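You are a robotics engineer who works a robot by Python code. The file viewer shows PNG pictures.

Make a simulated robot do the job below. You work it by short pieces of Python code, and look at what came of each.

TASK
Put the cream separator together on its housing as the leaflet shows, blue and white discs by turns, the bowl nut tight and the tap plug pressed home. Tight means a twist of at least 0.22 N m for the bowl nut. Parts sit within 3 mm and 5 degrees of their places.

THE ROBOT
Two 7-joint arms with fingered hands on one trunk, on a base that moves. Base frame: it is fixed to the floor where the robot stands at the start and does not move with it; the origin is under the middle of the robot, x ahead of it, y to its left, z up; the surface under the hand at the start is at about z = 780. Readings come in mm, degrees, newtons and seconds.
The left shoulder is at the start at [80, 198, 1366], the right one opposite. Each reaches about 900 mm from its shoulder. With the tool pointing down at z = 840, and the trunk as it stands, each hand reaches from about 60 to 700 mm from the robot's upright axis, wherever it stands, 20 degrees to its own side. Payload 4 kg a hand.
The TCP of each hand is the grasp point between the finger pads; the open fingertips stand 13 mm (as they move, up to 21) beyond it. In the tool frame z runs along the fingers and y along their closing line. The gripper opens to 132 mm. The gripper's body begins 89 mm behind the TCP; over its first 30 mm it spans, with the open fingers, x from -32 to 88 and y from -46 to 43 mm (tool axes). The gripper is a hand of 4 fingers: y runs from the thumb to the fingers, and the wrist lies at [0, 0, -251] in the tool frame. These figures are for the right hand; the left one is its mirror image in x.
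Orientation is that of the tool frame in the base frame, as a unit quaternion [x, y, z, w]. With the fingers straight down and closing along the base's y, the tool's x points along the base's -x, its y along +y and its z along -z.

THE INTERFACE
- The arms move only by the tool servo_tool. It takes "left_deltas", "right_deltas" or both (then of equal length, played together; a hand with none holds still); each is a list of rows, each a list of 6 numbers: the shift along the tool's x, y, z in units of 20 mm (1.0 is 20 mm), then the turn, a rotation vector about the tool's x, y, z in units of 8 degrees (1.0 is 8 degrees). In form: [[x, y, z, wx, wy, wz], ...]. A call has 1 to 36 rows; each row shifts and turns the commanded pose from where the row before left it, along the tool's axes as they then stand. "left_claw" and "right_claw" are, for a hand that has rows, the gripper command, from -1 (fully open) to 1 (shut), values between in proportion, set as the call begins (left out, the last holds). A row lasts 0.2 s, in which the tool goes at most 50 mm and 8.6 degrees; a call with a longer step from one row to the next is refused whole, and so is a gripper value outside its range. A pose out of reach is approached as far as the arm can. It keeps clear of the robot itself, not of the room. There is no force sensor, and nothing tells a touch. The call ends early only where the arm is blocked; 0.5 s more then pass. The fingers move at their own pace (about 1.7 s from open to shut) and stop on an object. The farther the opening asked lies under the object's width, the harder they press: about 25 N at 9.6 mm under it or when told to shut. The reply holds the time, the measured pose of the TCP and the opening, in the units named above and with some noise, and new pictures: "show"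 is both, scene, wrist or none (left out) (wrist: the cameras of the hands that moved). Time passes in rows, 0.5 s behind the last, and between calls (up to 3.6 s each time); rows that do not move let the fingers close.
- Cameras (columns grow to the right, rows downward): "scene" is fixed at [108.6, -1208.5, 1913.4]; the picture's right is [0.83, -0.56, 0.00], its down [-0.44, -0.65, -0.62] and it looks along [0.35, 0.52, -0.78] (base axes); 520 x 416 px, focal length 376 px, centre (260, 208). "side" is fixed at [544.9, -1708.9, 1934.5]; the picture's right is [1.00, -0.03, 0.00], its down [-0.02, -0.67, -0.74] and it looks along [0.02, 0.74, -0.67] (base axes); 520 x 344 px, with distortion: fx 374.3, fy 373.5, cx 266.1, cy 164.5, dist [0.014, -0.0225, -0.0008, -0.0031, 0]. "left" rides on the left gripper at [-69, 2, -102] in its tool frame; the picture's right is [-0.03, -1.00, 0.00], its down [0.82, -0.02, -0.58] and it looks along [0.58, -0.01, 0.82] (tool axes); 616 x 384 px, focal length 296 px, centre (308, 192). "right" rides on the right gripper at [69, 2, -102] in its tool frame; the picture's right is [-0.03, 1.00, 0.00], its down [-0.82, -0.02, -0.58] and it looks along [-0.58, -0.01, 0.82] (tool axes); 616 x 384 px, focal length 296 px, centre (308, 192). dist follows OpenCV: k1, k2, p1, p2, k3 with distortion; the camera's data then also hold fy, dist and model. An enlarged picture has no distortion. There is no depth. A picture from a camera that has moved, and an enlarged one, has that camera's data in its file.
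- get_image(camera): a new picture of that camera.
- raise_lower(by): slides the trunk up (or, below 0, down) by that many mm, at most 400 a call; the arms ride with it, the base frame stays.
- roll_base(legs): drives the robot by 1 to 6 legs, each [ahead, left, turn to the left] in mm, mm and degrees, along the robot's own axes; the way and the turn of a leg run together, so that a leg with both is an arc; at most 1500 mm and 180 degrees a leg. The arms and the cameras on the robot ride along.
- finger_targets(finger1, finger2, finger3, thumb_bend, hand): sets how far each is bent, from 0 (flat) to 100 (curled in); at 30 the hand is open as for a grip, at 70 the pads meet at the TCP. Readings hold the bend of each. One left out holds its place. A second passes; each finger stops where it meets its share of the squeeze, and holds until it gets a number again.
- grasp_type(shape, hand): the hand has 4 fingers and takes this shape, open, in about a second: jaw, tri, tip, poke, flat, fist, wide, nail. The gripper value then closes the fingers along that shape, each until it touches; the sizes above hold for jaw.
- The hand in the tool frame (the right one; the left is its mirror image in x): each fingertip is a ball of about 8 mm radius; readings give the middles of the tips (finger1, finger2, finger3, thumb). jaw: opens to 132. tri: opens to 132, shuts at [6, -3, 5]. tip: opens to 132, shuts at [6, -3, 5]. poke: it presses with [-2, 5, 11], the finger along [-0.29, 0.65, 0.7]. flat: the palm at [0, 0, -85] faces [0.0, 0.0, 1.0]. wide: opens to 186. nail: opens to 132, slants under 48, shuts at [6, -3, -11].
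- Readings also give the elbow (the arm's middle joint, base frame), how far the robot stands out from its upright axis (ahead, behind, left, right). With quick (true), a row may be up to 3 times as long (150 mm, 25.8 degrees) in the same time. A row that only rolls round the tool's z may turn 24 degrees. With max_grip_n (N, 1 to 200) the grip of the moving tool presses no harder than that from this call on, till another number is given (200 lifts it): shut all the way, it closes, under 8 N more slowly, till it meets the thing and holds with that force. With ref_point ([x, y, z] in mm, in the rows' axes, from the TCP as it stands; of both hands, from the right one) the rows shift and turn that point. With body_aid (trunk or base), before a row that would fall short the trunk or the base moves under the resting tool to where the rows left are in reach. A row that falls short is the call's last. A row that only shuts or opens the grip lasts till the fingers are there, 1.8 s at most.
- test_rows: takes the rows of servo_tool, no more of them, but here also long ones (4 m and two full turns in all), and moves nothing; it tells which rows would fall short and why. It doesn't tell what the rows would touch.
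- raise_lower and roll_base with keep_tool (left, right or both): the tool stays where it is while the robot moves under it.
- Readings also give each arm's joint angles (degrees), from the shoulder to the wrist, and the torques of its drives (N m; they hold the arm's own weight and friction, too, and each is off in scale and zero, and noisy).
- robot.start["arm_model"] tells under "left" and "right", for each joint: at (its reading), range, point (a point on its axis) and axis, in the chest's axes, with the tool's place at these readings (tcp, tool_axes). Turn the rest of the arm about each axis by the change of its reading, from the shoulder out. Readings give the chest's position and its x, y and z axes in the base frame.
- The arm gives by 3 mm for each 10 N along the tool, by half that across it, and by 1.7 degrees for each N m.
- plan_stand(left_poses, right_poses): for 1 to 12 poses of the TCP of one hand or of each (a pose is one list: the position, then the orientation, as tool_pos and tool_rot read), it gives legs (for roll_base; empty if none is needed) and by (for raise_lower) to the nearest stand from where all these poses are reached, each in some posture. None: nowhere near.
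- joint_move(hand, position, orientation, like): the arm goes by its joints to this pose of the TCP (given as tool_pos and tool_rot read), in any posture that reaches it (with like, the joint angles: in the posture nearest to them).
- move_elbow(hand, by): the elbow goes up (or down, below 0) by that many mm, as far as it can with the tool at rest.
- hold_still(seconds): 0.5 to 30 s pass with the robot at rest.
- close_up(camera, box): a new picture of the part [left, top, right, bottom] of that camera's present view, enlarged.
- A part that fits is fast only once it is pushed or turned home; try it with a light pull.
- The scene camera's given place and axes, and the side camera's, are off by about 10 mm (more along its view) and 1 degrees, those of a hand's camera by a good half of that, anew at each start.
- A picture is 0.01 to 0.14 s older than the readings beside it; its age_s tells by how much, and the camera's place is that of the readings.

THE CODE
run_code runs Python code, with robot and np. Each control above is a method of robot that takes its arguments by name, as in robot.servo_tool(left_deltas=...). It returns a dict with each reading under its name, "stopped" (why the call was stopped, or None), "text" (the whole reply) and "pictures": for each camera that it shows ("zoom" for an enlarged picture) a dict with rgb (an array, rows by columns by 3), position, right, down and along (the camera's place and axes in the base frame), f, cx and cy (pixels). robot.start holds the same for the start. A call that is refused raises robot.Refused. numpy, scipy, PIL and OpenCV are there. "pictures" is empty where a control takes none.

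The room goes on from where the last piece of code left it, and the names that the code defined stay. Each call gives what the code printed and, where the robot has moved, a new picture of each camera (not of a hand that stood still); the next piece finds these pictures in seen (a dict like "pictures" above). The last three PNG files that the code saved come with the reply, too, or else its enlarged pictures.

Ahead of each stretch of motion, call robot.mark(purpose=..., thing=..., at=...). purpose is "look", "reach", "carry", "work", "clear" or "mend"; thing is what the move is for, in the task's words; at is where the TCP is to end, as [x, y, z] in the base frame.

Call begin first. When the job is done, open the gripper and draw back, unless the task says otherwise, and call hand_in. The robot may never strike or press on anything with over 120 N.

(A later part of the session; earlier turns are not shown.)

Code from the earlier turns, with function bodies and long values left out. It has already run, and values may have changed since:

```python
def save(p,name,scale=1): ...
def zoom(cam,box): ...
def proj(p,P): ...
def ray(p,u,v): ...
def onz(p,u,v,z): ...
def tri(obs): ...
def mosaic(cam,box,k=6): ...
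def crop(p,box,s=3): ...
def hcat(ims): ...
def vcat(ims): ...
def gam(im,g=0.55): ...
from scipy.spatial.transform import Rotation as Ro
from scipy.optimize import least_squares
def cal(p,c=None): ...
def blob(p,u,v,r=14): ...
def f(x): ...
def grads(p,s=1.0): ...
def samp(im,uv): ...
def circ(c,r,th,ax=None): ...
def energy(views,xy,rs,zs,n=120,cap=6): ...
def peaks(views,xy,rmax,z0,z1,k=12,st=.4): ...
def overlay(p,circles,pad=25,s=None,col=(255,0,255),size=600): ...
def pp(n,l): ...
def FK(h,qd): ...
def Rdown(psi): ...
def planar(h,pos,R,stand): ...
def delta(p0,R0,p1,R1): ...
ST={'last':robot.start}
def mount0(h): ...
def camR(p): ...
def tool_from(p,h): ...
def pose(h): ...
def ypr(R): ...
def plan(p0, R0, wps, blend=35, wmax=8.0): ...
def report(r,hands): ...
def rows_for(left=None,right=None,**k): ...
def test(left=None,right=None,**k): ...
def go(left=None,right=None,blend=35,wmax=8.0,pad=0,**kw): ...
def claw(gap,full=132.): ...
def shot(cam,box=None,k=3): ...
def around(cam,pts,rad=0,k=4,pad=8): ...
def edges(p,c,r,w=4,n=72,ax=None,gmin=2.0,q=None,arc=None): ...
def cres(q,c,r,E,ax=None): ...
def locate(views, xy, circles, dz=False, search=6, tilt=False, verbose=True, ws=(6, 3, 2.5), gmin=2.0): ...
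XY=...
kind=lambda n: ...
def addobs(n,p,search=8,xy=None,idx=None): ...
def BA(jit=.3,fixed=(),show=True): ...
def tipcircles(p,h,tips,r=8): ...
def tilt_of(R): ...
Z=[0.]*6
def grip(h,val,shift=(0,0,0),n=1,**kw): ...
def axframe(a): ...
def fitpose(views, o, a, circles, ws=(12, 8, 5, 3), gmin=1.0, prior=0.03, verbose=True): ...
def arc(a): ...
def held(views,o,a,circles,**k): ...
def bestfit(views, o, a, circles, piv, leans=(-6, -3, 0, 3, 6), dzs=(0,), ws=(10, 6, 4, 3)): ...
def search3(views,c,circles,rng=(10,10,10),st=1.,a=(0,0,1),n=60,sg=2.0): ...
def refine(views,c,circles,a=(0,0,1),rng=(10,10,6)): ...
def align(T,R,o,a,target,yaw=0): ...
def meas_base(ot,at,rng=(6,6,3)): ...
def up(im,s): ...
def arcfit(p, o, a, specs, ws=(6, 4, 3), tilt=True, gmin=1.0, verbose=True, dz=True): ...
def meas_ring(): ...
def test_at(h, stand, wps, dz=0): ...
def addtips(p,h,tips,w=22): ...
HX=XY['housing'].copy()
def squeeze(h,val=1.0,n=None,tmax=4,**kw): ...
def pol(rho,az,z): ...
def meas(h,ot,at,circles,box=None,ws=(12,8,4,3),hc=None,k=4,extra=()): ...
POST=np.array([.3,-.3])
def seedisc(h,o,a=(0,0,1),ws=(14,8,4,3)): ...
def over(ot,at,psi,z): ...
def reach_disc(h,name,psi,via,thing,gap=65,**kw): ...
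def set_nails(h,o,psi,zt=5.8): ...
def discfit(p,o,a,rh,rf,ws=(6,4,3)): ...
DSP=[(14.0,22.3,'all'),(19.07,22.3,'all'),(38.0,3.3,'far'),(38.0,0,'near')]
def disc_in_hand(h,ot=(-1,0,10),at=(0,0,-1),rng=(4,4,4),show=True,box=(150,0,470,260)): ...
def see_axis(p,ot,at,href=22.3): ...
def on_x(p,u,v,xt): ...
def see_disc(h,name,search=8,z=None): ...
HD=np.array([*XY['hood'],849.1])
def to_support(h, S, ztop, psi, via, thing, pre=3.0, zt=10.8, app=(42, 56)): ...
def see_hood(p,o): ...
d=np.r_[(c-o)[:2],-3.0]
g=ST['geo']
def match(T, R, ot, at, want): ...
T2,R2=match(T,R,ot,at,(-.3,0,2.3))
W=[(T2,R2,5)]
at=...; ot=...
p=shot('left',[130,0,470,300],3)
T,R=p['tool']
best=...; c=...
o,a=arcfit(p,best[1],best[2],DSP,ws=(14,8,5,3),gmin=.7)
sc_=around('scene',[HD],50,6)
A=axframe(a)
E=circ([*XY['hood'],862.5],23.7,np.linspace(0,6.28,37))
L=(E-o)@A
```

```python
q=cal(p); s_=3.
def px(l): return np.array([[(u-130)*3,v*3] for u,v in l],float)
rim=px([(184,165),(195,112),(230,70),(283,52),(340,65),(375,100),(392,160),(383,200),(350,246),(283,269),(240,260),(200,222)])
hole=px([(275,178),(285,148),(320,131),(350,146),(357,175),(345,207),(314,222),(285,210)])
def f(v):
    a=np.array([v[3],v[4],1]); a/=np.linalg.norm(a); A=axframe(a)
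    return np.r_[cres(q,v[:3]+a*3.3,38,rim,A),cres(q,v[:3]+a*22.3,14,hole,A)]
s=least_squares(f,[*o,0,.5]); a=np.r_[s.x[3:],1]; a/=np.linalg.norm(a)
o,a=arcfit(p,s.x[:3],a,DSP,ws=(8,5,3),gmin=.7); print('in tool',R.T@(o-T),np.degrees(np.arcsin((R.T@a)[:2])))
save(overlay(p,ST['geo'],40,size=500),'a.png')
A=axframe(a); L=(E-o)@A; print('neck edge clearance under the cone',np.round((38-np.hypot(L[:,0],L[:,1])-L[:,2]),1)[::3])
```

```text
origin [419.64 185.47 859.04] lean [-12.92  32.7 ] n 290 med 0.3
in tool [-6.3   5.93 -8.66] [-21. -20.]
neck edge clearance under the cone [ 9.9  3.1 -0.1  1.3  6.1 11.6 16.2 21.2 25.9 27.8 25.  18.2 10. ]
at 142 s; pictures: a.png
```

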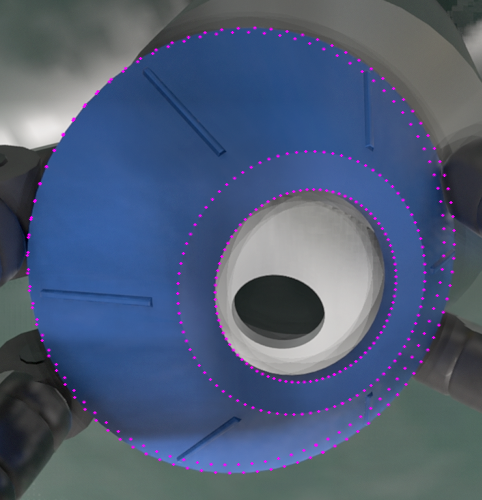

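```python
robot.mark(purpose='mend',thing='first blue disc',at=[427.,187.,853.])
T,R=pose('left')
r=go(left=[(np.r_[XY['hood'],853.5],Rdown(160),2)],wmax=2,left_claw=claw(82),pad=1); print(r['left_fingertips'])
def find_disc(h,c0,leans=(-24,-12,0,12,24),rng=(7,7,7)):
    p=shot(h,[130,0,490,300],3); T,R=p['tool']; cand=[]
    for ly in leans:
        for lx in leans:
            a=np.array([np.tan(np.radians(lx)),np.tan(np.radians(ly)),1]); a/=np.linalg.norm(a)
            c,e=search3([p],c0,[(14,22.3),(19.07,22.3),(38,3.3)],rng,1.4,a,n=40,sg=3.0); cand.append((e,c,a))
    cand.sort(key=lambda t:-t[0]); best=None
    for e,c,a in cand[:6]:
        try: o,a=arcfit(p,c,a,DSP,ws=(14,8,5,3),gmin=.7,verbose=False)
        except Exception: continue
        sc=ST['n']/(1+ST['med'])
        if best is None or sc>best[0]: best=(sc,o,a,ST['geo'])
    sc,o,a,ST['geo']=best; print('disc',o,'lean',np.degrees(np.arcsin(a[:2])),'in tool',R.T@(o-T),'score',round(sc)); return p,R.T@(o-T),R.T@a
p,ot,at=find_disc('left',HD); sv=around('side',[HD],50,6)
save(hcat([overlay(p,ST['geo'],40,size=450),gam(up(sv['rgb'],3),.7)]),'a.png')
```

```text
left t 143.2 pos [427.18 186.29 854.26] yaw/tx/ty [160.15, 0.0, -0.15] read [427.4, 186.0, 852.6] gap 81.4 q [27, -36, 29, 101, 142, 115, 4] cz 1426.9
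[[-17.9, 48.1, 4.9], [17.5, 48.9, 5.1], [17.7, -48.8, 4.9], [-17.9, -48.7, 4.7]]
disc [418.47 195.39 847.15] lean [-22.04  23.43] in tool [-11.29  -5.63   7.08] score 252
at 143 s; pictures: scene, left, side, a.png
```

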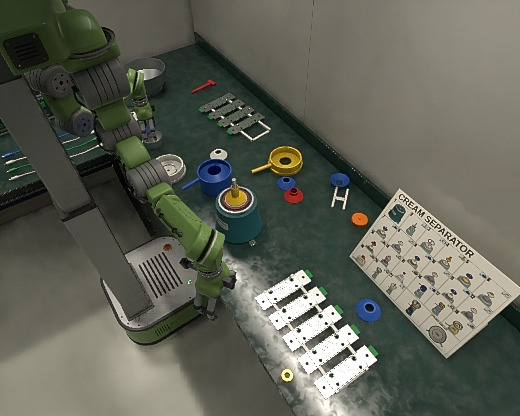

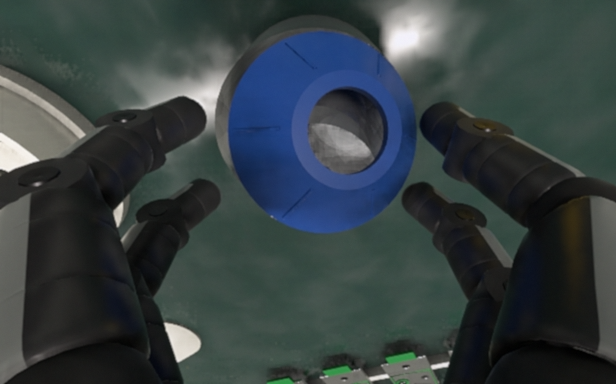

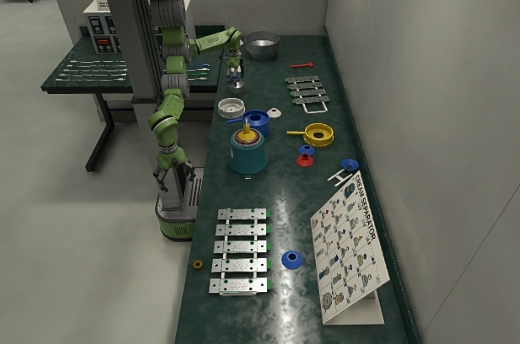

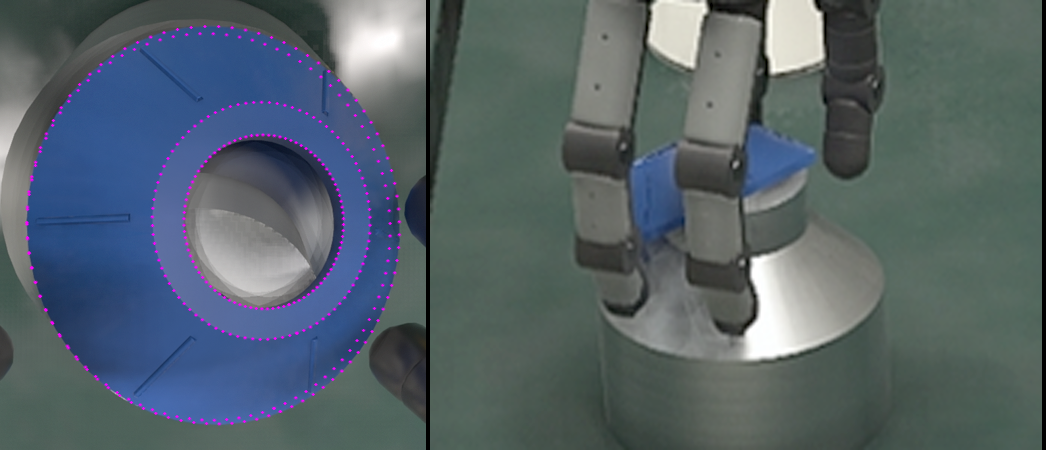

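```python
T,R=p['tool']; o=T+R@ot; a=R@at
def frame(a,psi):
    # tool z against the axis a, turned as Rdown(psi)
    a=np.array(a)/np.linalg.norm(a); v=np.cross([0,0,1],a); n=np.linalg.norm(v)
    Q=Ro.from_rotvec(v/n*np.arctan2(n,a[2])).as_matrix() if n>1e-9 else np.eye(3); return Q@Rdown(psi)
R2=frame(a,140); T2=o-R2@[-.3,0,7.0]
W=[(T+[0,0,18],frame(a*.25+[0,0,.75],156),10,10),(T2+a*24,R2,10,5),(T2+a*10,R2,8)]
ok=test(left=W+[(T2,R2,5),(T2+[0,0,45],R2,10),(pol(370,10,930),Rdown(130),30)])
if ok:
    r=go(left=W,left_claw=claw(84))
    p,ot,at,sc=disc_in_hand('left',(0,0,17)); save(overlay(p,ST['geo']+tipcircles(p,'left',r['left_fingertips']),30,size=500),'a.png')
```

```text
21 rows: every row is in reach
left t 145.6 pos [412.65 201.5  861.23] yaw/tx/ty [140.94, 22.16, -23.34] read [412.6, 201.8, 861.1] gap 83.1 q [68, -34, 29, 94, 164, 129, -62] cz 1417.4
  disc in tool [ 0.77  0.23 17.54] lean [-0.06 -0.01] score 258
at 146 s; pictures: scene, left, side, a.png
```

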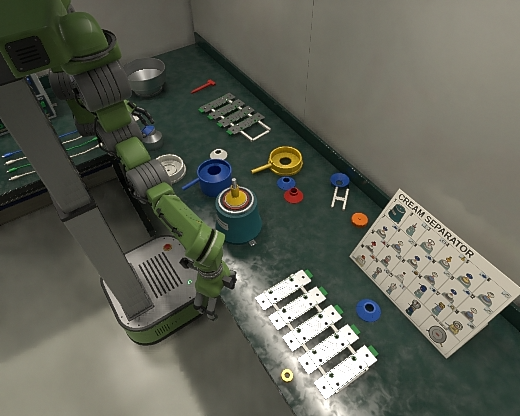

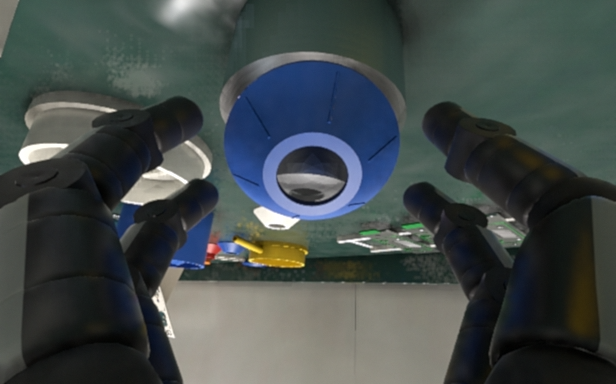

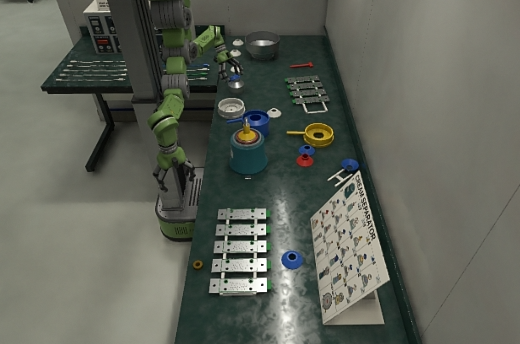

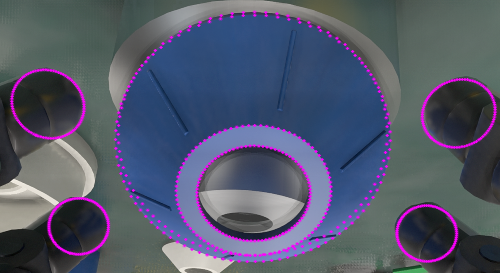

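```python
def rel(h,d,n=2,rot=(0,0,0),pad=0,**kw):
    rows=[[float(v) for v in np.r_[np.array(d)/20/n,np.array(rot)/8/n]]]*n+[Z]*pad
    return robot.servo_tool(**{h+'_deltas':rows},**kw)
r=rel('left',ot-[-.7,0,7.0],3,left_claw=claw(74)); print(r['left_finger_gap'],r['left_fingertips'])
p,ot,at,sc=disc_in_hand('left',(-.7,0,7))
if abs(ot[2]-7)>.8: r=rel('left',[0,0,ot[2]-7],1); p,ot,at,sc=disc_in_hand('left',(-.7,0,7))
r=squeeze('left',claw(65),max_grip_n=4)
p,ot,at,sc=disc_in_hand('left',ot,at)
r=robot.hold_still(seconds=.7); print(r['left_finger_gap'],r['left_fingertips'])
p,ot,at,sc=disc_in_hand('left',ot,at); save(overlay(p,ST['geo']+tipcircles(p,'left',r['left_fingertips']),30,size=600),'a.png')
```

```text
74.0 [[-18.3, 44.4, 4.6], [18.4, 43.2, 5.2], [18.2, -44.5, 4.9], [-18.8, -45.6, 5.8]]
  disc in tool [-0.75  0.78  7.54] lean [-0.06 -0.  ] score 254
  t 147.4 gap 69.3 [[-17.8, 38.9, 3.7], [18.2, 37.8, 3.5], [17.8, -39.8, 4.7], [-18.5, -39.5, 4.3]]
left t 147.4 pos [418.46 196.95 854.04] yaw/tx/ty [140.91, 22.1, -23.35] read [417.8, 197.5, 853.0] gap 69.3 q [66, -33, 27, 98, 164, 131, -60] cz 1401.4
  disc in tool [-0.1  -0.79  4.83] lean [-0.76  1.18] score 249
69.3 [[-17.8, 38.9, 3.7], [18.2, 37.8, 3.5], [18.2, -39.2, 3.4], [-18.5, -39.5, 4.3]]
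  disc in tool [-0.11 -0.69  4.67] lean [-0.97  1.42] score 248
at 148 s; pictures: scene, left, side, a.png
```

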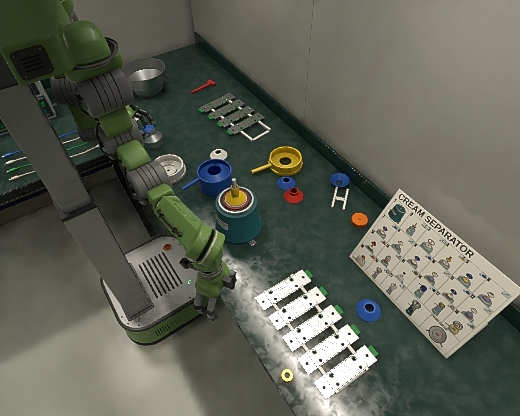

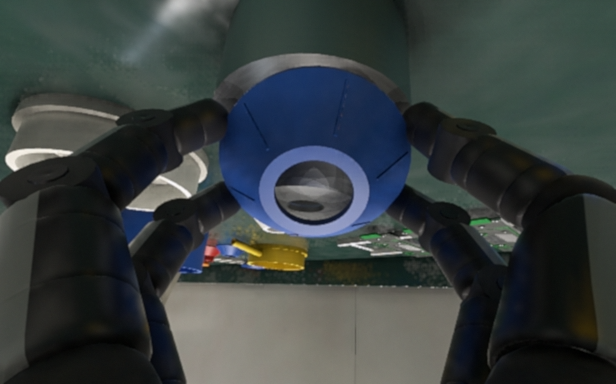

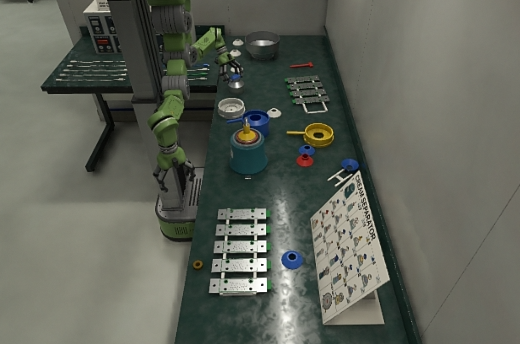

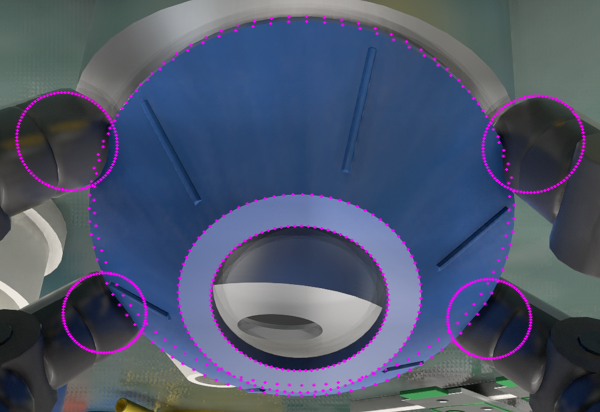

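```python
for i in range(2):
    r=robot.hold_still(seconds=1.5); print(r['t'],r['left_finger_gap'],r['left_fingertips'])
    p,ot,at,sc=disc_in_hand('left',ot,at,rng=(2,2,2))
save(overlay(p,ST['geo'],30,size=300),'a.png')
```

```text
149.6 69.3 [[-17.8, 38.9, 3.7], [18.2, 37.8, 3.5], [18.2, -39.2, 3.4], [-18.5, -39.5, 4.3]]
  disc in tool [-0.12 -0.69  4.67] lean [-0.96  1.41] score 245
151.1 69.3 [[-17.8, 38.9, 3.7], [18.2, 37.8, 3.5], [18.2, -39.2, 3.4], [-18.5, -39.5, 4.3]]
  disc in tool [-0.11 -0.69  4.67] lean [-0.97  1.41] score 248
at 151 s; pictures: scene, side, a.png
```

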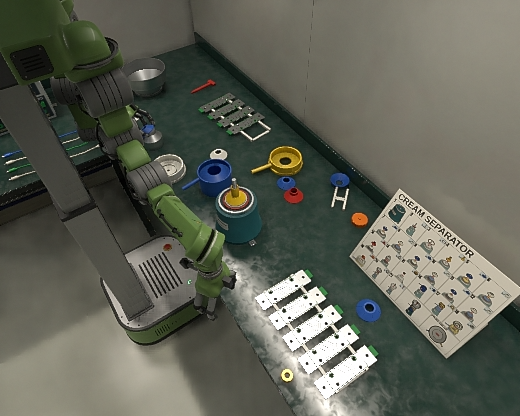

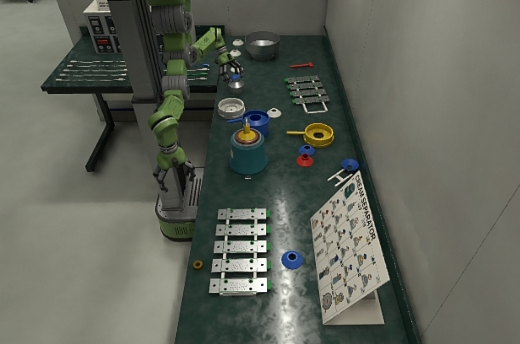

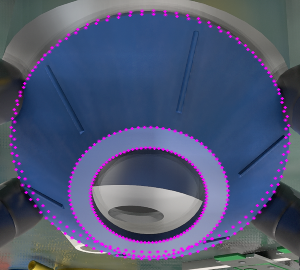

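```python
T,R=pose('left'); a=-R[:,2]
W=[(T+a*12+[0,0,8],R,8,8),(T+[8,-8,42],frame(a*.6+[0,0,.4],138),14,20),(pol(400,-8,905),Rdown(120),25)]
if test(left=W,wmax=5):
    robot.mark(purpose='carry',thing='first blue disc',at=[float(HX[0]),float(HX[1]),950.])
    r=go(left=W,wmax=5); print(r['left_fingertips'])
    p,ot,at,sc=disc_in_hand('left',ot,at); save(overlay(p,ST['geo'],30,size=300),'a.png')
```

```text
17 rows: every row is in reach
left t 155.1 pos [624.44  33.13 904.57] yaw/tx/ty [119.74, 0.04, -0.14] read [622.5, 32.4, 903.2] gap 69.3 q [-8, -5, 32, 80, 129, 136, -14] cz 1401.4
[[-17.8, 38.9, 3.7], [18.2, 37.8, 3.5], [18.2, -39.2, 3.4], [-18.5, -39.5, 4.3]]
  disc in tool [-0.22 -0.76  4.52] lean [-1.02  1.75] score 248
at 155 s; pictures: scene, left, side, a.png
```

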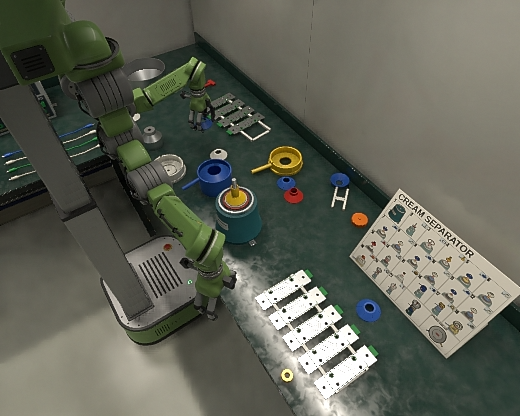

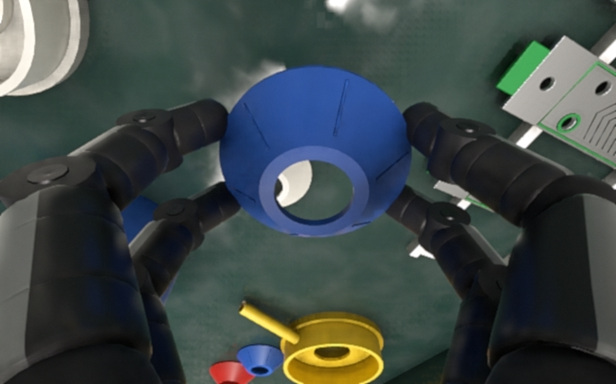

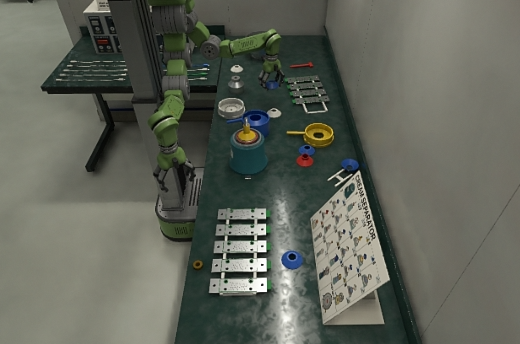

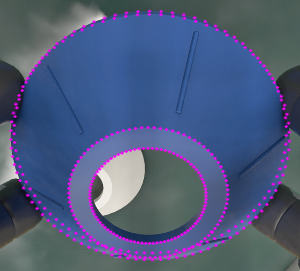

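```python
top,Rh=over(ot,at,90,1046)
W=[(pol(540,-33,920),Rdown(108),30,70),(pol(582,-50,top[2]),Rdown(97),25,50),(top,Rh,22)]
if test(left=W,wmax=5): r=go(left=W,wmax=5)
print(r['left_fingertips'])
p,ot,at,sc=disc_in_hand('left',ot,at); o,a,x=see_axis(p,ot,at)
save(overlay(p,ST['geo']+[(x[0]+POST[0],x[1]+POST[1],1029.8+x[2],6.3)],30,size=500),'a.png')
```

```text
24 rows: every row is in reach
left t 161.2 pos [ 498.65 -442.09 1049.75] yaw/tx/ty [90.37, -1.96, 0.95] read [498.0, -443.0, 1049.0] gap 69.3 q [-63, 48, 17, 40, 131, 135, 12] cz 1408.1
[[-17.8, 38.9, 3.7], [18.2, 37.8, 3.5], [18.2, -39.2, 3.4], [-18.5, -39.5, 4.3]]
  disc in tool [-0.16 -0.88  4.31] lean [-1.28  2.09] score 244
  fit [498.1, -440.1, 0.31, -0.0, 0.0] n 65 med px 0.23
  hole - post [ 0.93 -1.33] bottom z 1045.1 lean [-0.14  0.32]
at 161 s; pictures: scene, left, side, a.png
```

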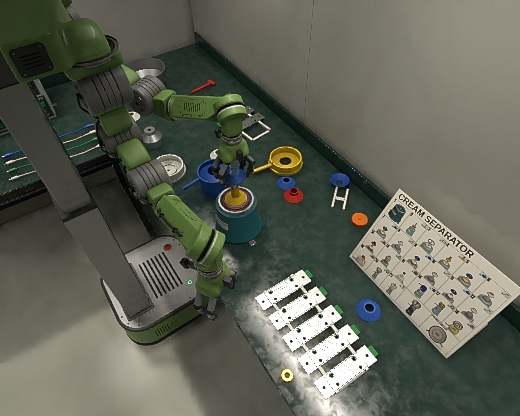

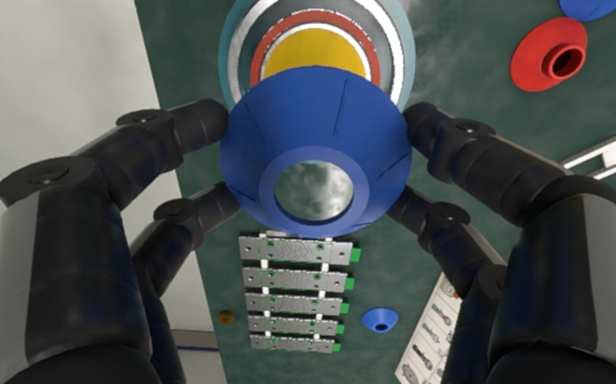

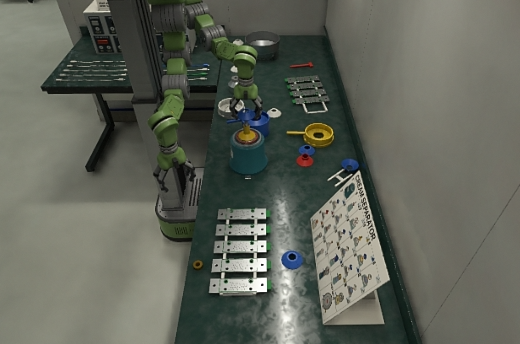

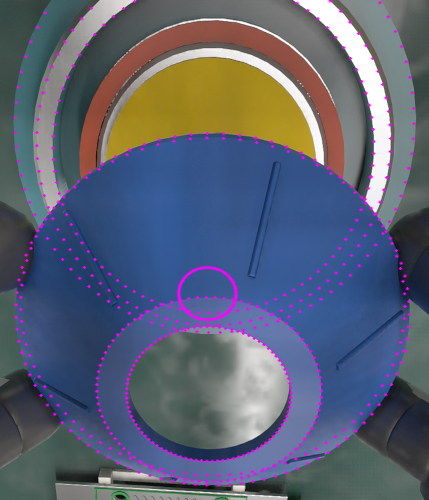

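```python
def down_to(h,p,o,a,x,z,v=14,first=True,level=True):
    T,R=p['tool']; T2,R2=align(T,R,o,a if level else [0,0,1],[x[0]+POST[0],x[1]+POST[1],z+x[2]])
    W=([(np.r_[T2[:2],T[2]-min(8,(T[2]-T2[2])*.3)],R2,min(v,8),4)] if first else [])+[(T2,R2,v)]
    return go(**{h:W})
def see_post(p,ot,at,x):
    T,R=p['tool']; g=ST['geo']
    c,e=refine([p],[x[0]+POST[0],x[1]+POST[1],1029.8+x[2]],[(6.3,0)],rng=(3,3,0)); ST['geo']=g+[(*c,6.3)]
    print('  post top - axis',c[:2]-x[:2],round(e,2)); return c
r=down_to('left',p,o,a,x,982)
p,ot,at,sc=disc_in_hand('left',ot,at,box=(150,0,470,330)); o,a,x=see_axis(p,ot,at); c=see_post(p,ot,at,x)
save(overlay(p,ST['geo'],30,size=700),'a.png')
```

```text
left t 162.9 pos [ 499.27 -440.52  987.05] yaw/tx/ty [90.41, -2.03, 1.2] read [497.8, -439.9, 986.4] gap 69.2 q [-63, 50, 8, 38, 140, 120, 22] cz 1415.8
  disc in tool [-0.19 -0.91  4.19] lean [-1.31  2.2 ] score 210
  fit [499.23, -440.89, -0.2, -0.0, 0.0] n 61 med px 0.25
  hole - post [0.42 0.99] bottom z 983.0 lean [-0.17  0.09]
  post top - axis [-0.1 -0.9] 0.72
at 163 s; pictures: scene, left, side, a.png
```

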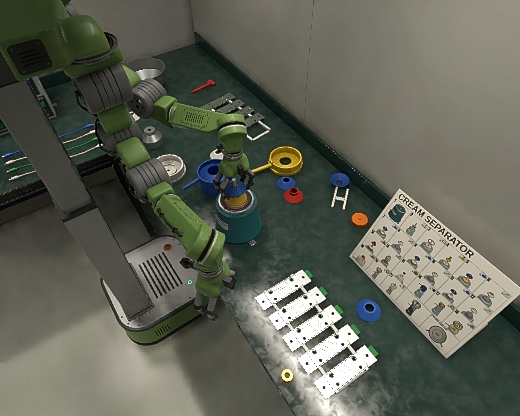

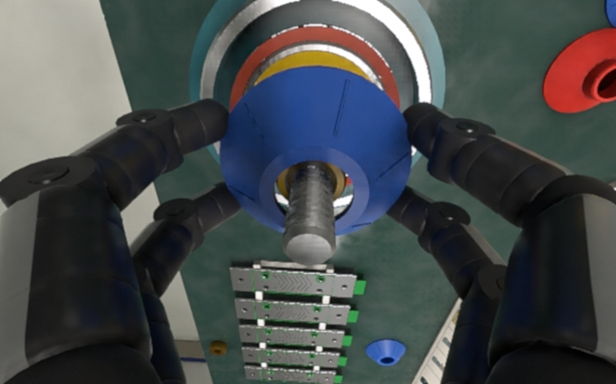

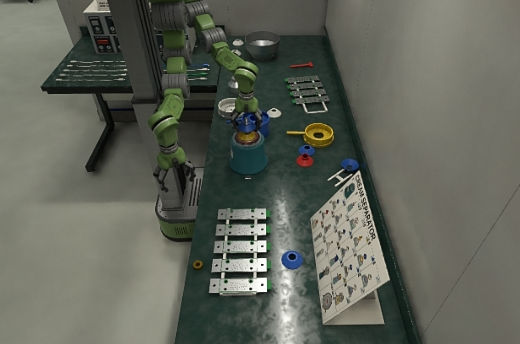

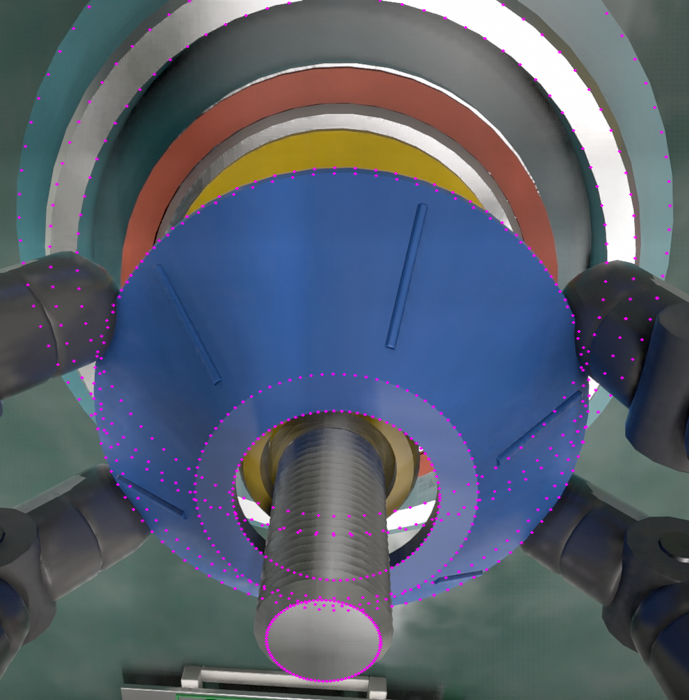

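```python
T,R=p['tool']; POST=np.array([.1,-.55])
d=np.r_[x[:2]+POST-(o+a*20)[:2],0]
r=go(left=[(T+d+[0,0,-2],R,2.5,1),(T+d+[0,0,-12],R,4,0),(T+d+[0,0,946+x[2]-o[2]],R,9)]); print(r['left_fingertips'])
p,ot,at,sc=disc_in_hand('left',ot,at,box=(130,0,490,384)); o,a,x=see_axis(p,ot,at)
save(overlay(p,ST['geo'],30,size=600),'a.png')
```

```text
left t 164.7 pos [ 497.57 -441.6   949.71] yaw/tx/ty [90.35, -2.17, 1.33] read [497.6, -441.2, 951.0] gap 69.2 q [-63, 54, 1, 33, 146, 110, 28] cz 1415.8
[[-17.8, 38.9, 3.7], [18.2, 37.8, 3.5], [18.2, -39.2, 3.4], [-18.5, -39.5, 4.3]]
  disc in tool [-0.22 -0.92  3.95] lean [-1.48  2.49] score 171
  fit [497.87, -440.54, -0.04, 0.0, 0.0] n 73 med px 0.52
  hole - post [ 0.24 -0.15] bottom z 945.8 lean [-0.33  0.14]
at 165 s; pictures: scene, left, side, a.png
```

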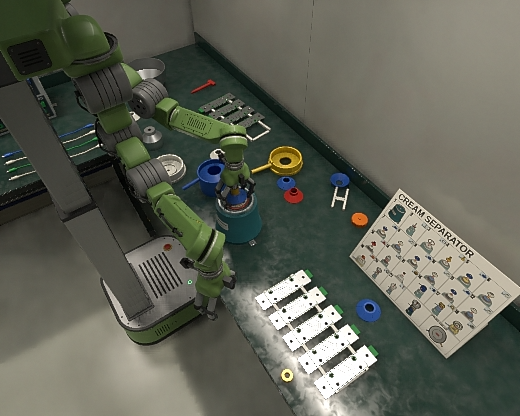

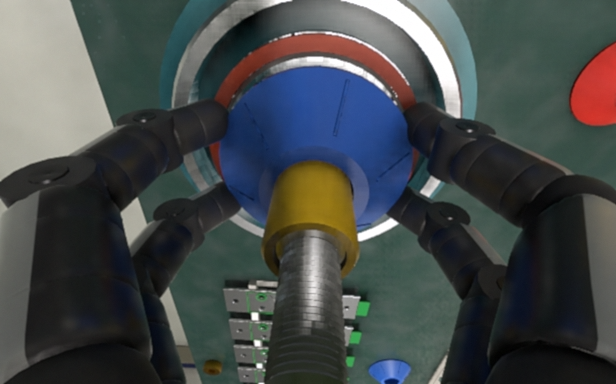

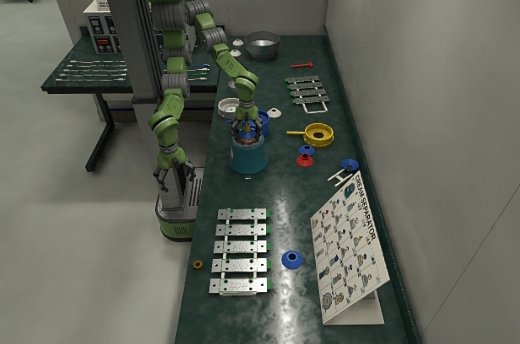

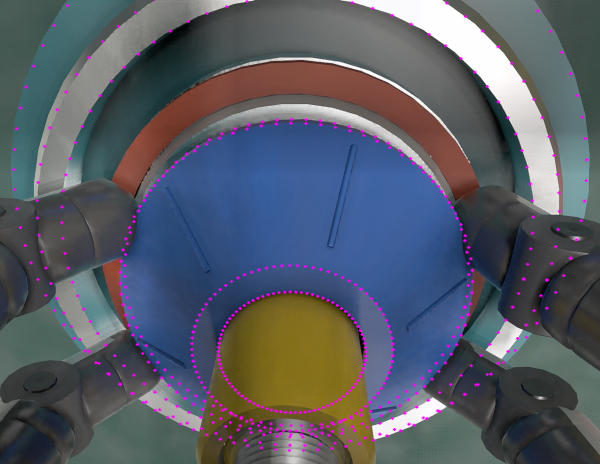

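```python
def release_disc(h,thing,gap=76):
    robot.mark(purpose='clear',thing=thing,at=[float(HX[0]),float(HX[1]),1052.])
    r=robot.servo_tool(**{h+'_deltas':[Z],h+'_claw':claw(gap)}); ST['last']=r
    p,ot2,at2,sc=disc_in_hand(h,(ot[0],ot[1],ot[2]+5),rng=(2,2,6),box=(130,0,490,384)); o,a,x=see_axis(p,ot2,at2)
    save(overlay(p,ST['geo'],30,size=400),'s.png'); return o[2]-x[2]
zs=[release_disc('left','first blue disc')]
T,R=pose('left'); psi=165
via=[(np.r_[T[:2],1052],Rdown(90),25,25),(pol(560,-45,1050),Rdown(100),45,80),(pol(470,-5,950),Rdown(130),45,120),(pol(420,40,880),Rdown(155),45,80)]
o=reach_disc('left','w_a',psi,via,'first white disc')
```

```text
disc in tool [ 0.3  -1.41  7.82] lean [-2.91  3.17] score 172
  fit [499.12, -439.65, 0.86, -0.0, 0.0] n 72 med px 0.49
  hole - post [-0.36 -0.11] bottom z 942.5 lean [-1.36  1.75]
34 rows: every row is in reach
left t 173.3 pos [422.32 435.59 826.57] yaw/tx/ty [164.96, -0.19, 0.04] read [421.9, 436.8, 825.7] gap 64.7 q [61, -1, 23, 68, 144, 110, -22] cz 1423.8
[[-18.5, 39.1, -0.3], [17.8, 40.2, -0.1], [17.6, -39.3, -1.0], [-17.9, -39.6, 0.4]]
disc [423.36 436.01 778.82] lean [ 0.02 -0.07] in tool [ 1.06 -0.69 47.74] n 312 0.49
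at 173 s; pictures: scene, left, side, s.png, d.png
```

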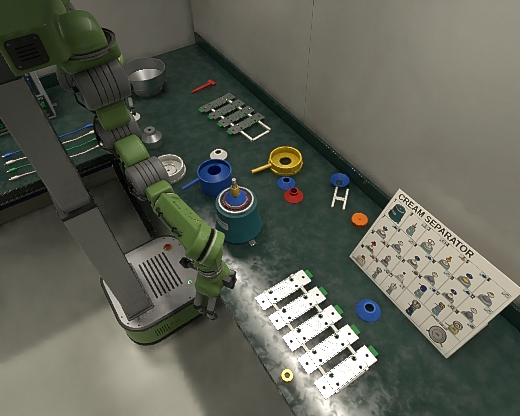

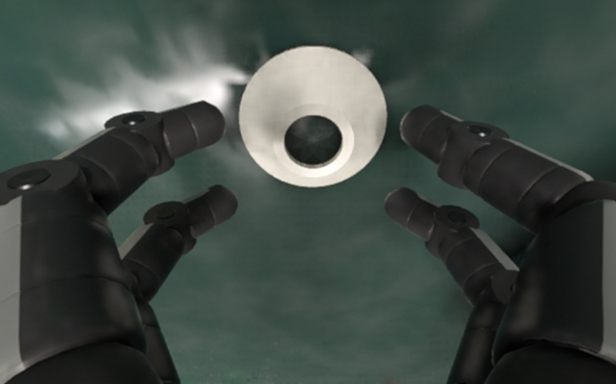

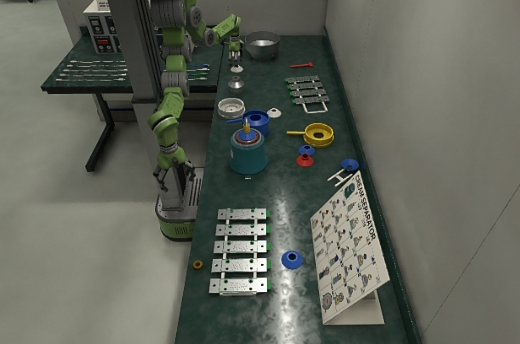

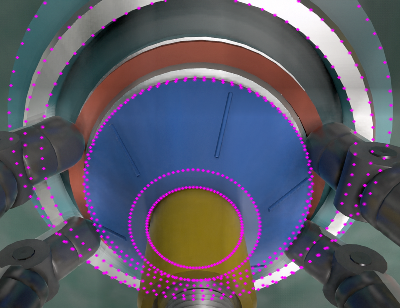

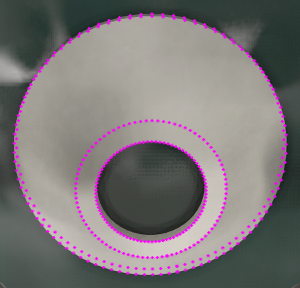

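```python
def stack(z0,k=3):
    vs=[around(c,[[*HX,915],[*HX,1035]],62,6) for c in ('side','scene')]
    c,e=refine(vs,[*(HX+POST),z0],[(38,3.3),(19.07,22.3)],rng=(1,1,7))
    o,a=fitpose(vs,c,[0,0,1],[(38,3.3),(19.07,22.3)],ws=(3,2.5),verbose=False)
    print('top disc',o-[*HX,0],'lean',np.degrees(np.arcsin(a[:2])),round(e,2))
    save(hcat([gam(up(v['rgb'],k),.75) for v in vs]),'s.png',.8); return o[2]
zs=[stack(941)]
```

```text
top disc [ -0.54  -0.37 939.44] lean [-0.22 -0.19] 2.15
at 173 s; pictures: s.png
```

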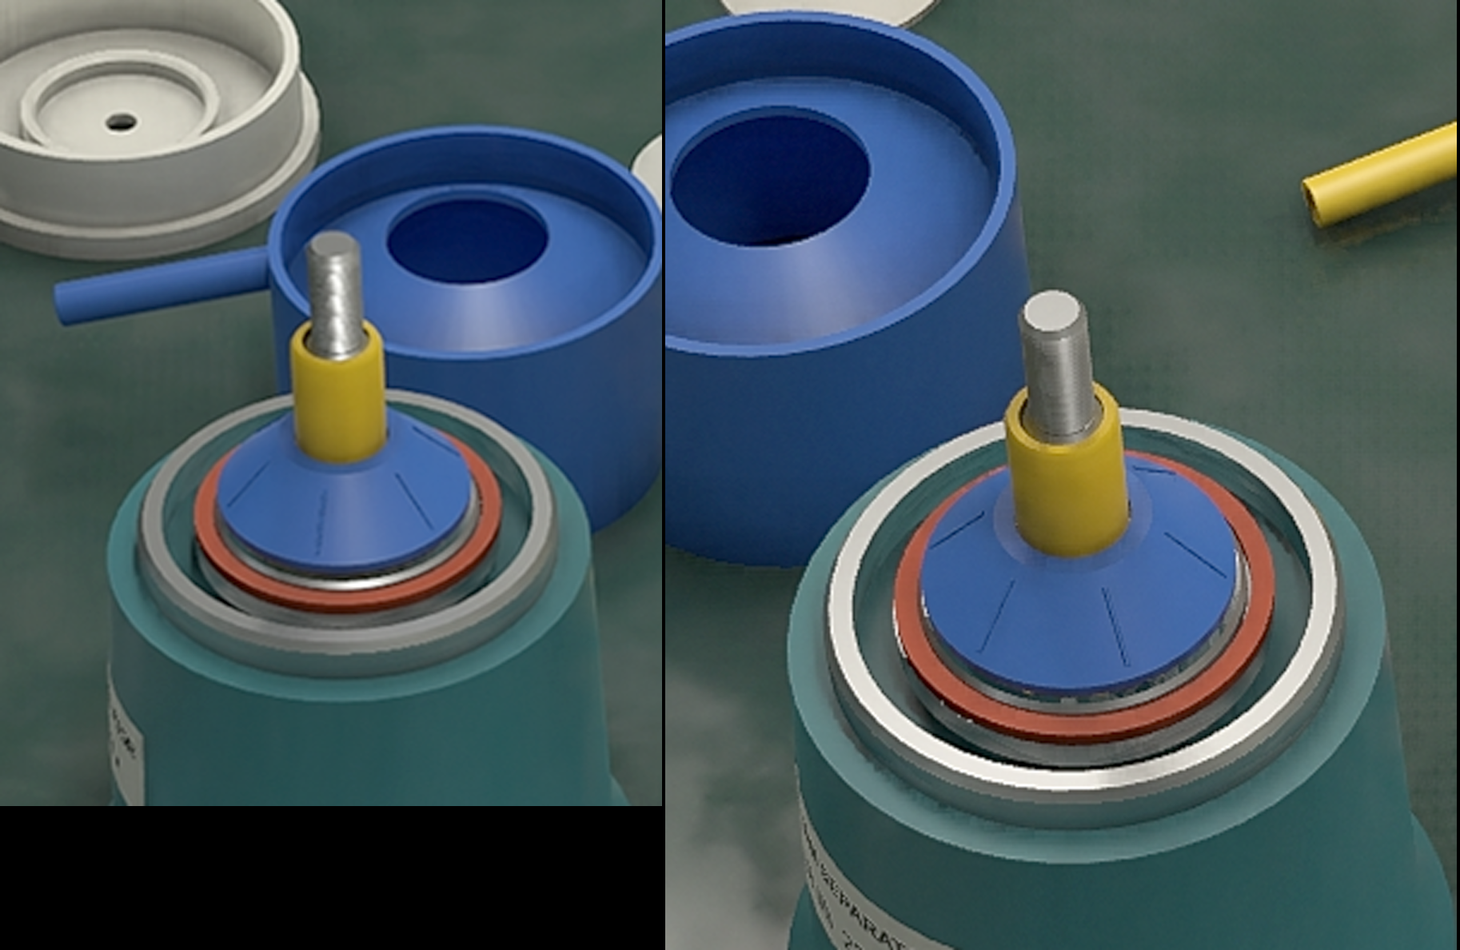

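```python
def nail_pick(h,o,psi):
    global ot,at
    r=set_nails(h,o,psi)
    r=squeeze(h,claw(57),max_grip_n=6)
    p,ot,at,sc=disc_in_hand(h,(0,0,9)); return 60<r[h+'_finger_gap']<63 and sc>120
if nail_pick('left',o,psi):
    r=to_support('left',HD,863.4,160,[((465,320,835),Rdown(162),25,60)],'first white disc',pre=2.0,app=(22,66))
    p,ot,at,sc=disc_in_hand('left',(-1,0,10.5)); T,R=p['tool']; g=ST['geo']; o=T+R@ot; c=see_hood(p,o)
    save(overlay(p,g+ST['geo'],30,size=500),'a.png')
```

```text
left t 174.8 pos [423.41 437.25 788.67] yaw/tx/ty [165.03, 0.13, 0.3] read [422.6, 435.8, 789.5] gap 64.5 q [61, 3, 18, 62, 149, 100, -17] cz 1423.9
  t 175.7 gap 60.7 [[-18.6, 36.8, -2.4], [17.3, 35.4, -2.1], [18.5, -35.8, -1.9], [-18.3, -36.0, -1.0]]
left t 175.7 pos [422.61 437.62 788.21] yaw/tx/ty [164.98, 0.08, 0.32] read [423.0, 436.9, 787.4] gap 60.7 q [61, 3, 18, 62, 149, 100, -17] cz 1423.4
  disc in tool [-0.41  0.1   8.46] lean [ 0.06 -0.28] score 195
17 rows: every row is in reach
left t 179.6 pos [428.29 185.58 860.5 ] yaw/tx/ty [160.07, -0.2, -0.1] read [427.7, 185.8, 860.1] gap 60.7 q [27, -36, 29, 103, 140, 118, 3] cz 1423.4
[[-17.8, 36.6, -2.7], [17.5, 35.1, -2.0], [18.5, -35.8, -1.9], [-17.3, -34.9, -2.3]]
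  disc in tool [-0.4  -0.29  9.6 ] lean [-1.03 -0.4 ] score 233
  hood top [427.12 186.11 862.7 ] disc - hood [  0.85  -0.13 -11.8 ] 135 0.67
at 180 s; pictures: scene, left, side, a.png
```

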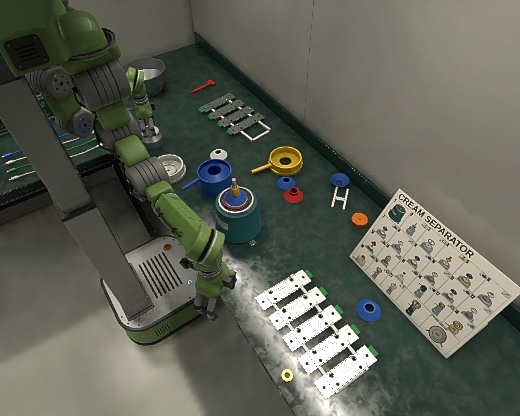

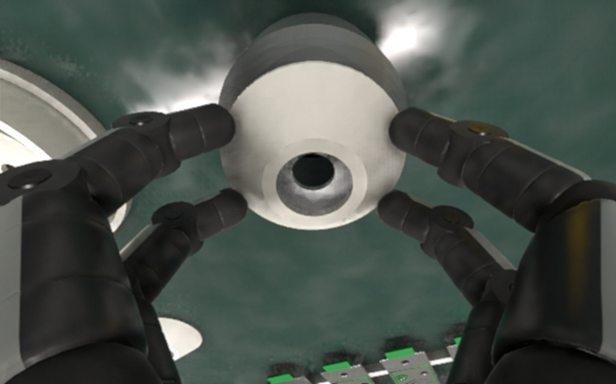

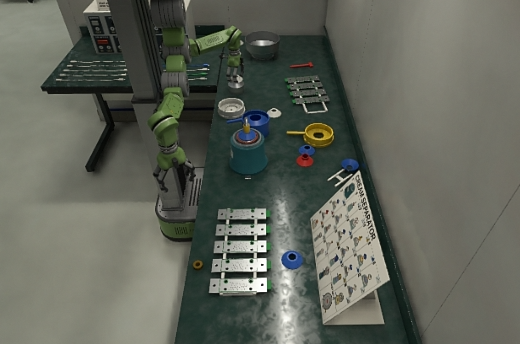

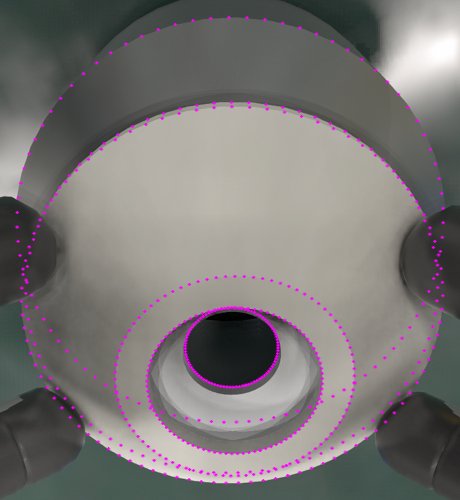

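```python
def pad_grip(h,zt=8.3,xt=-.5,tol=.9):
    global ot,at
    T,R=pose(h); T2,R2=match(T,R,ot,at,(xt,0,zt)); ang=np.degrees(Ro.from_matrix(R.T@R2).magnitude())
    if ang<1.5: T2,R2=T+R@(ot-[xt,0,zt]),R
    if np.linalg.norm(T2-T)>tol or ang>=1.5:
        go(**{h:[(T2,R2,5)]},wmax=4); p,ot,at,sc=disc_in_hand(h,(xt,0,zt))
        if abs(ot[2]-zt)>1.3 or abs(at[0])+abs(at[1])>.06: print('not in place'); return False
    r=squeeze(h,claw(65),max_grip_n=4)
    p,ot,at,sc=disc_in_hand(h,(xt,0,zt-2.5)); save(overlay(p,ST['geo'],30,size=300),'a.png')
    return sc>120 and 3<ot[2]<8.5
d=np.r_[(c-o)[:2]*.8,-13.9-(o-c)[2]]
r=rel('left',R.T@d,1)
r=squeeze('left',claw(75))
p,ot,at,sc=disc_in_hand('left',ot,at); save(overlay(p,ST['geo'],30,size=300),'b.png')
if sc>150 and abs(at[0])+abs(at[1])<.15:
    robot.mark(purpose='reach',thing='first white disc',at=[427.,187.,857.]); ok=pad_grip('left'); print(ok)
```

```text
t 182.1 gap 74.4 [[-18.3, 44.3, 5.7], [18.2, 45.6, 6.5], [17.9, -44.3, 5.3], [-18.8, -45.2, 4.6]]
left t 182.1 pos [426.84 186.62 857.41] yaw/tx/ty [160.1, -0.18, -0.04] read [428.1, 185.6, 857.3] gap 74.4 q [27, -36, 29, 102, 141, 117, 3] cz 1423.5
  disc in tool [-0.59 -1.9  14.1 ] lean [ 2.78 -9.36] score 69
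at 182 s; pictures: scene, left, side, b.png
```

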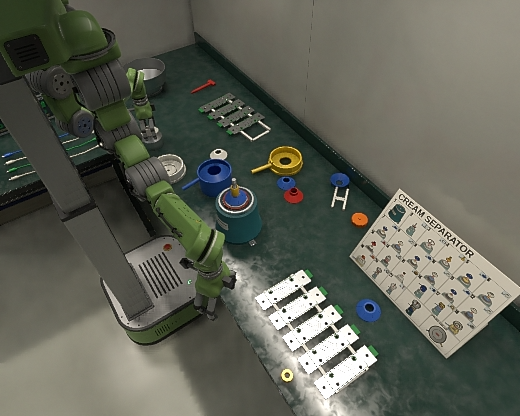

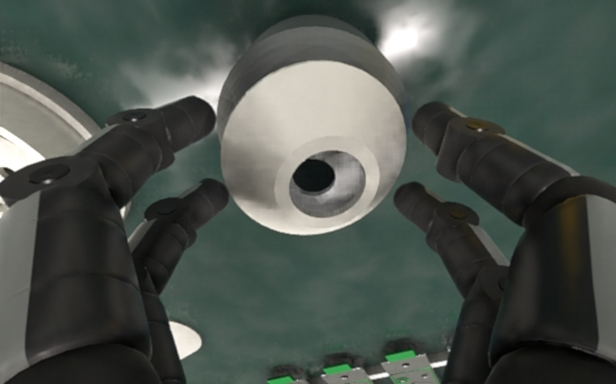

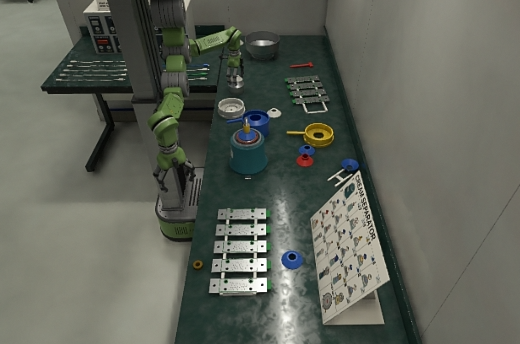

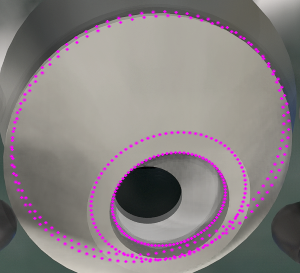

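```python
p,ot,at=find_disc('left',HD,leans=(-16,-8,0,8,16),rng=(6,6,5)); save(overlay(p,ST['geo'],30,size=400),'b.png')
T,R=p['tool']; T2,R2=match(T,R,ot,at,(-.5,0,8.3)); print(T2-T,np.round(ypr(R2),1)); test(left=[(T2,R2,5),(T2+[0,0,45],R2,10),(pol(400,-8,905),Rdown(120),25)],wmax=4)
```

```text
disc [426.57 188.21 849.92] lean [ 0.11 10.55] in tool [-0.78 -1.42  7.49] score 233
[0.21 2.95 0.7 ] [160.4  -0.1 -10.6]
20 rows: every row is in reach
at 182 s; pictures: scene, side, b.png
```

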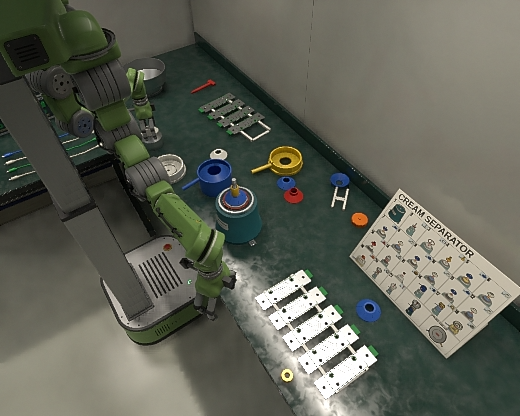

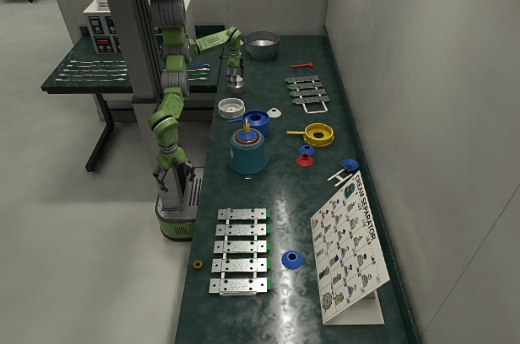

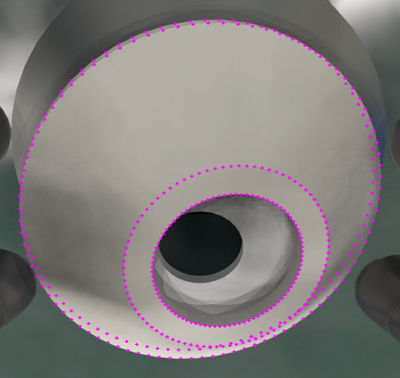

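```python
robot.mark(purpose='reach',thing='first white disc',at=[427.,190.,858.]); ok=pad_grip('left'); print(ok)
```

```text
left t 183.6 pos [427.88 189.56 857.48] yaw/tx/ty [160.43, -0.05, -10.64] read [428.0, 189.2, 857.2] gap 74.8 q [37, -33, 31, 96, 144, 127, -11] cz 1423.5
  disc in tool [-0.15 -0.28  8.26] lean [0.02 0.01] score 255
  t 184.3 gap 67.5 [[-17.9, 39.9, 3.4], [17.8, 39.0, 2.4], [18.6, -38.5, 3.8], [-17.7, -39.6, 2.3]]
left t 184.3 pos [427.95 189.76 857.41] yaw/tx/ty [160.47, -0.08, -10.6] read [428.1, 189.4, 857.2] gap 67.5 q [37, -33, 31, 96, 144, 127, -11] cz 1423.5
  disc in tool [-0.54  0.13  7.69] lean [-0.13  2.69] score 235
True
at 184 s; pictures: scene, left, side, a.png
```

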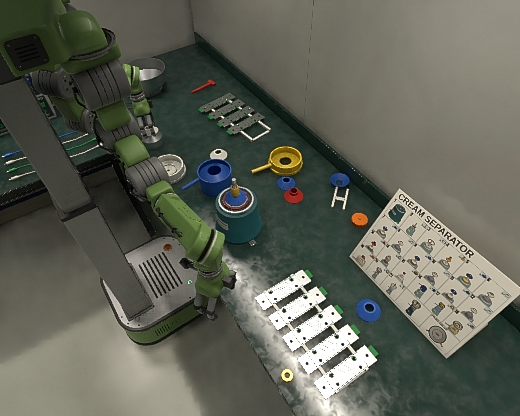

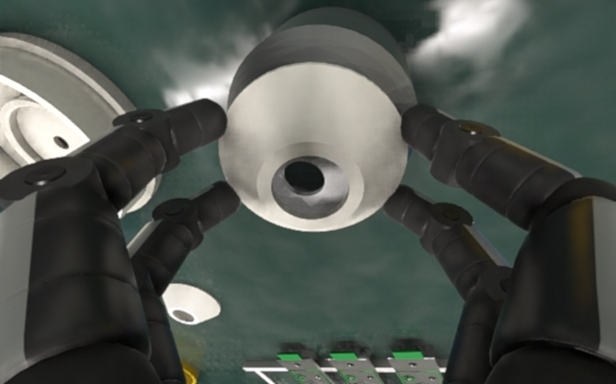

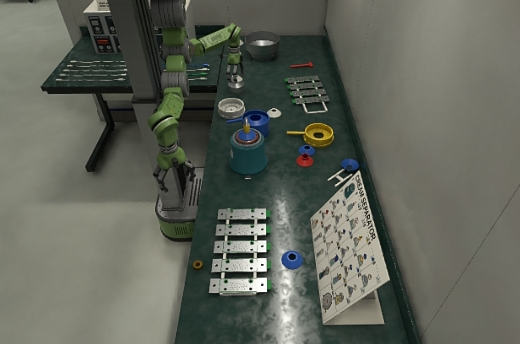

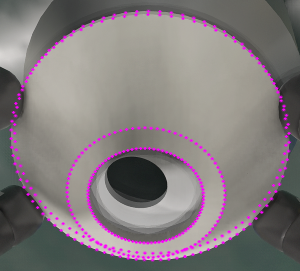

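```python
robot.mark(purpose='carry',thing='first white disc',at=[float(HX[0]),float(HX[1]),952.])
T,R=pose('left')
r=go(left=[(T+[0,0,10],Rdown(158),4)],wmax=3,pad=2); print(r['left_finger_gap'],r['left_fingertips'])
p,ot,at,sc=disc_in_hand('left',ot,at); save(overlay(p,ST['geo'],30,size=300),'a.png')
```

```text
left t 186.2 pos [428.02 189.65 866.39] yaw/tx/ty [157.83, 0.09, -0.2] read [428.1, 188.7, 866.6] gap 67.3 q [28, -37, 30, 103, 140, 120, -1] cz 1423.5
67.3 [[-17.8, 40.1, 1.7], [17.8, 39.0, 2.4], [17.9, -39.3, 1.9], [-17.7, -39.6, 2.3]]
  disc in tool [-0.58  0.24  7.07] lean [0.15 2.99] score 191
at 186 s; pictures: scene, left, side, a.png
```

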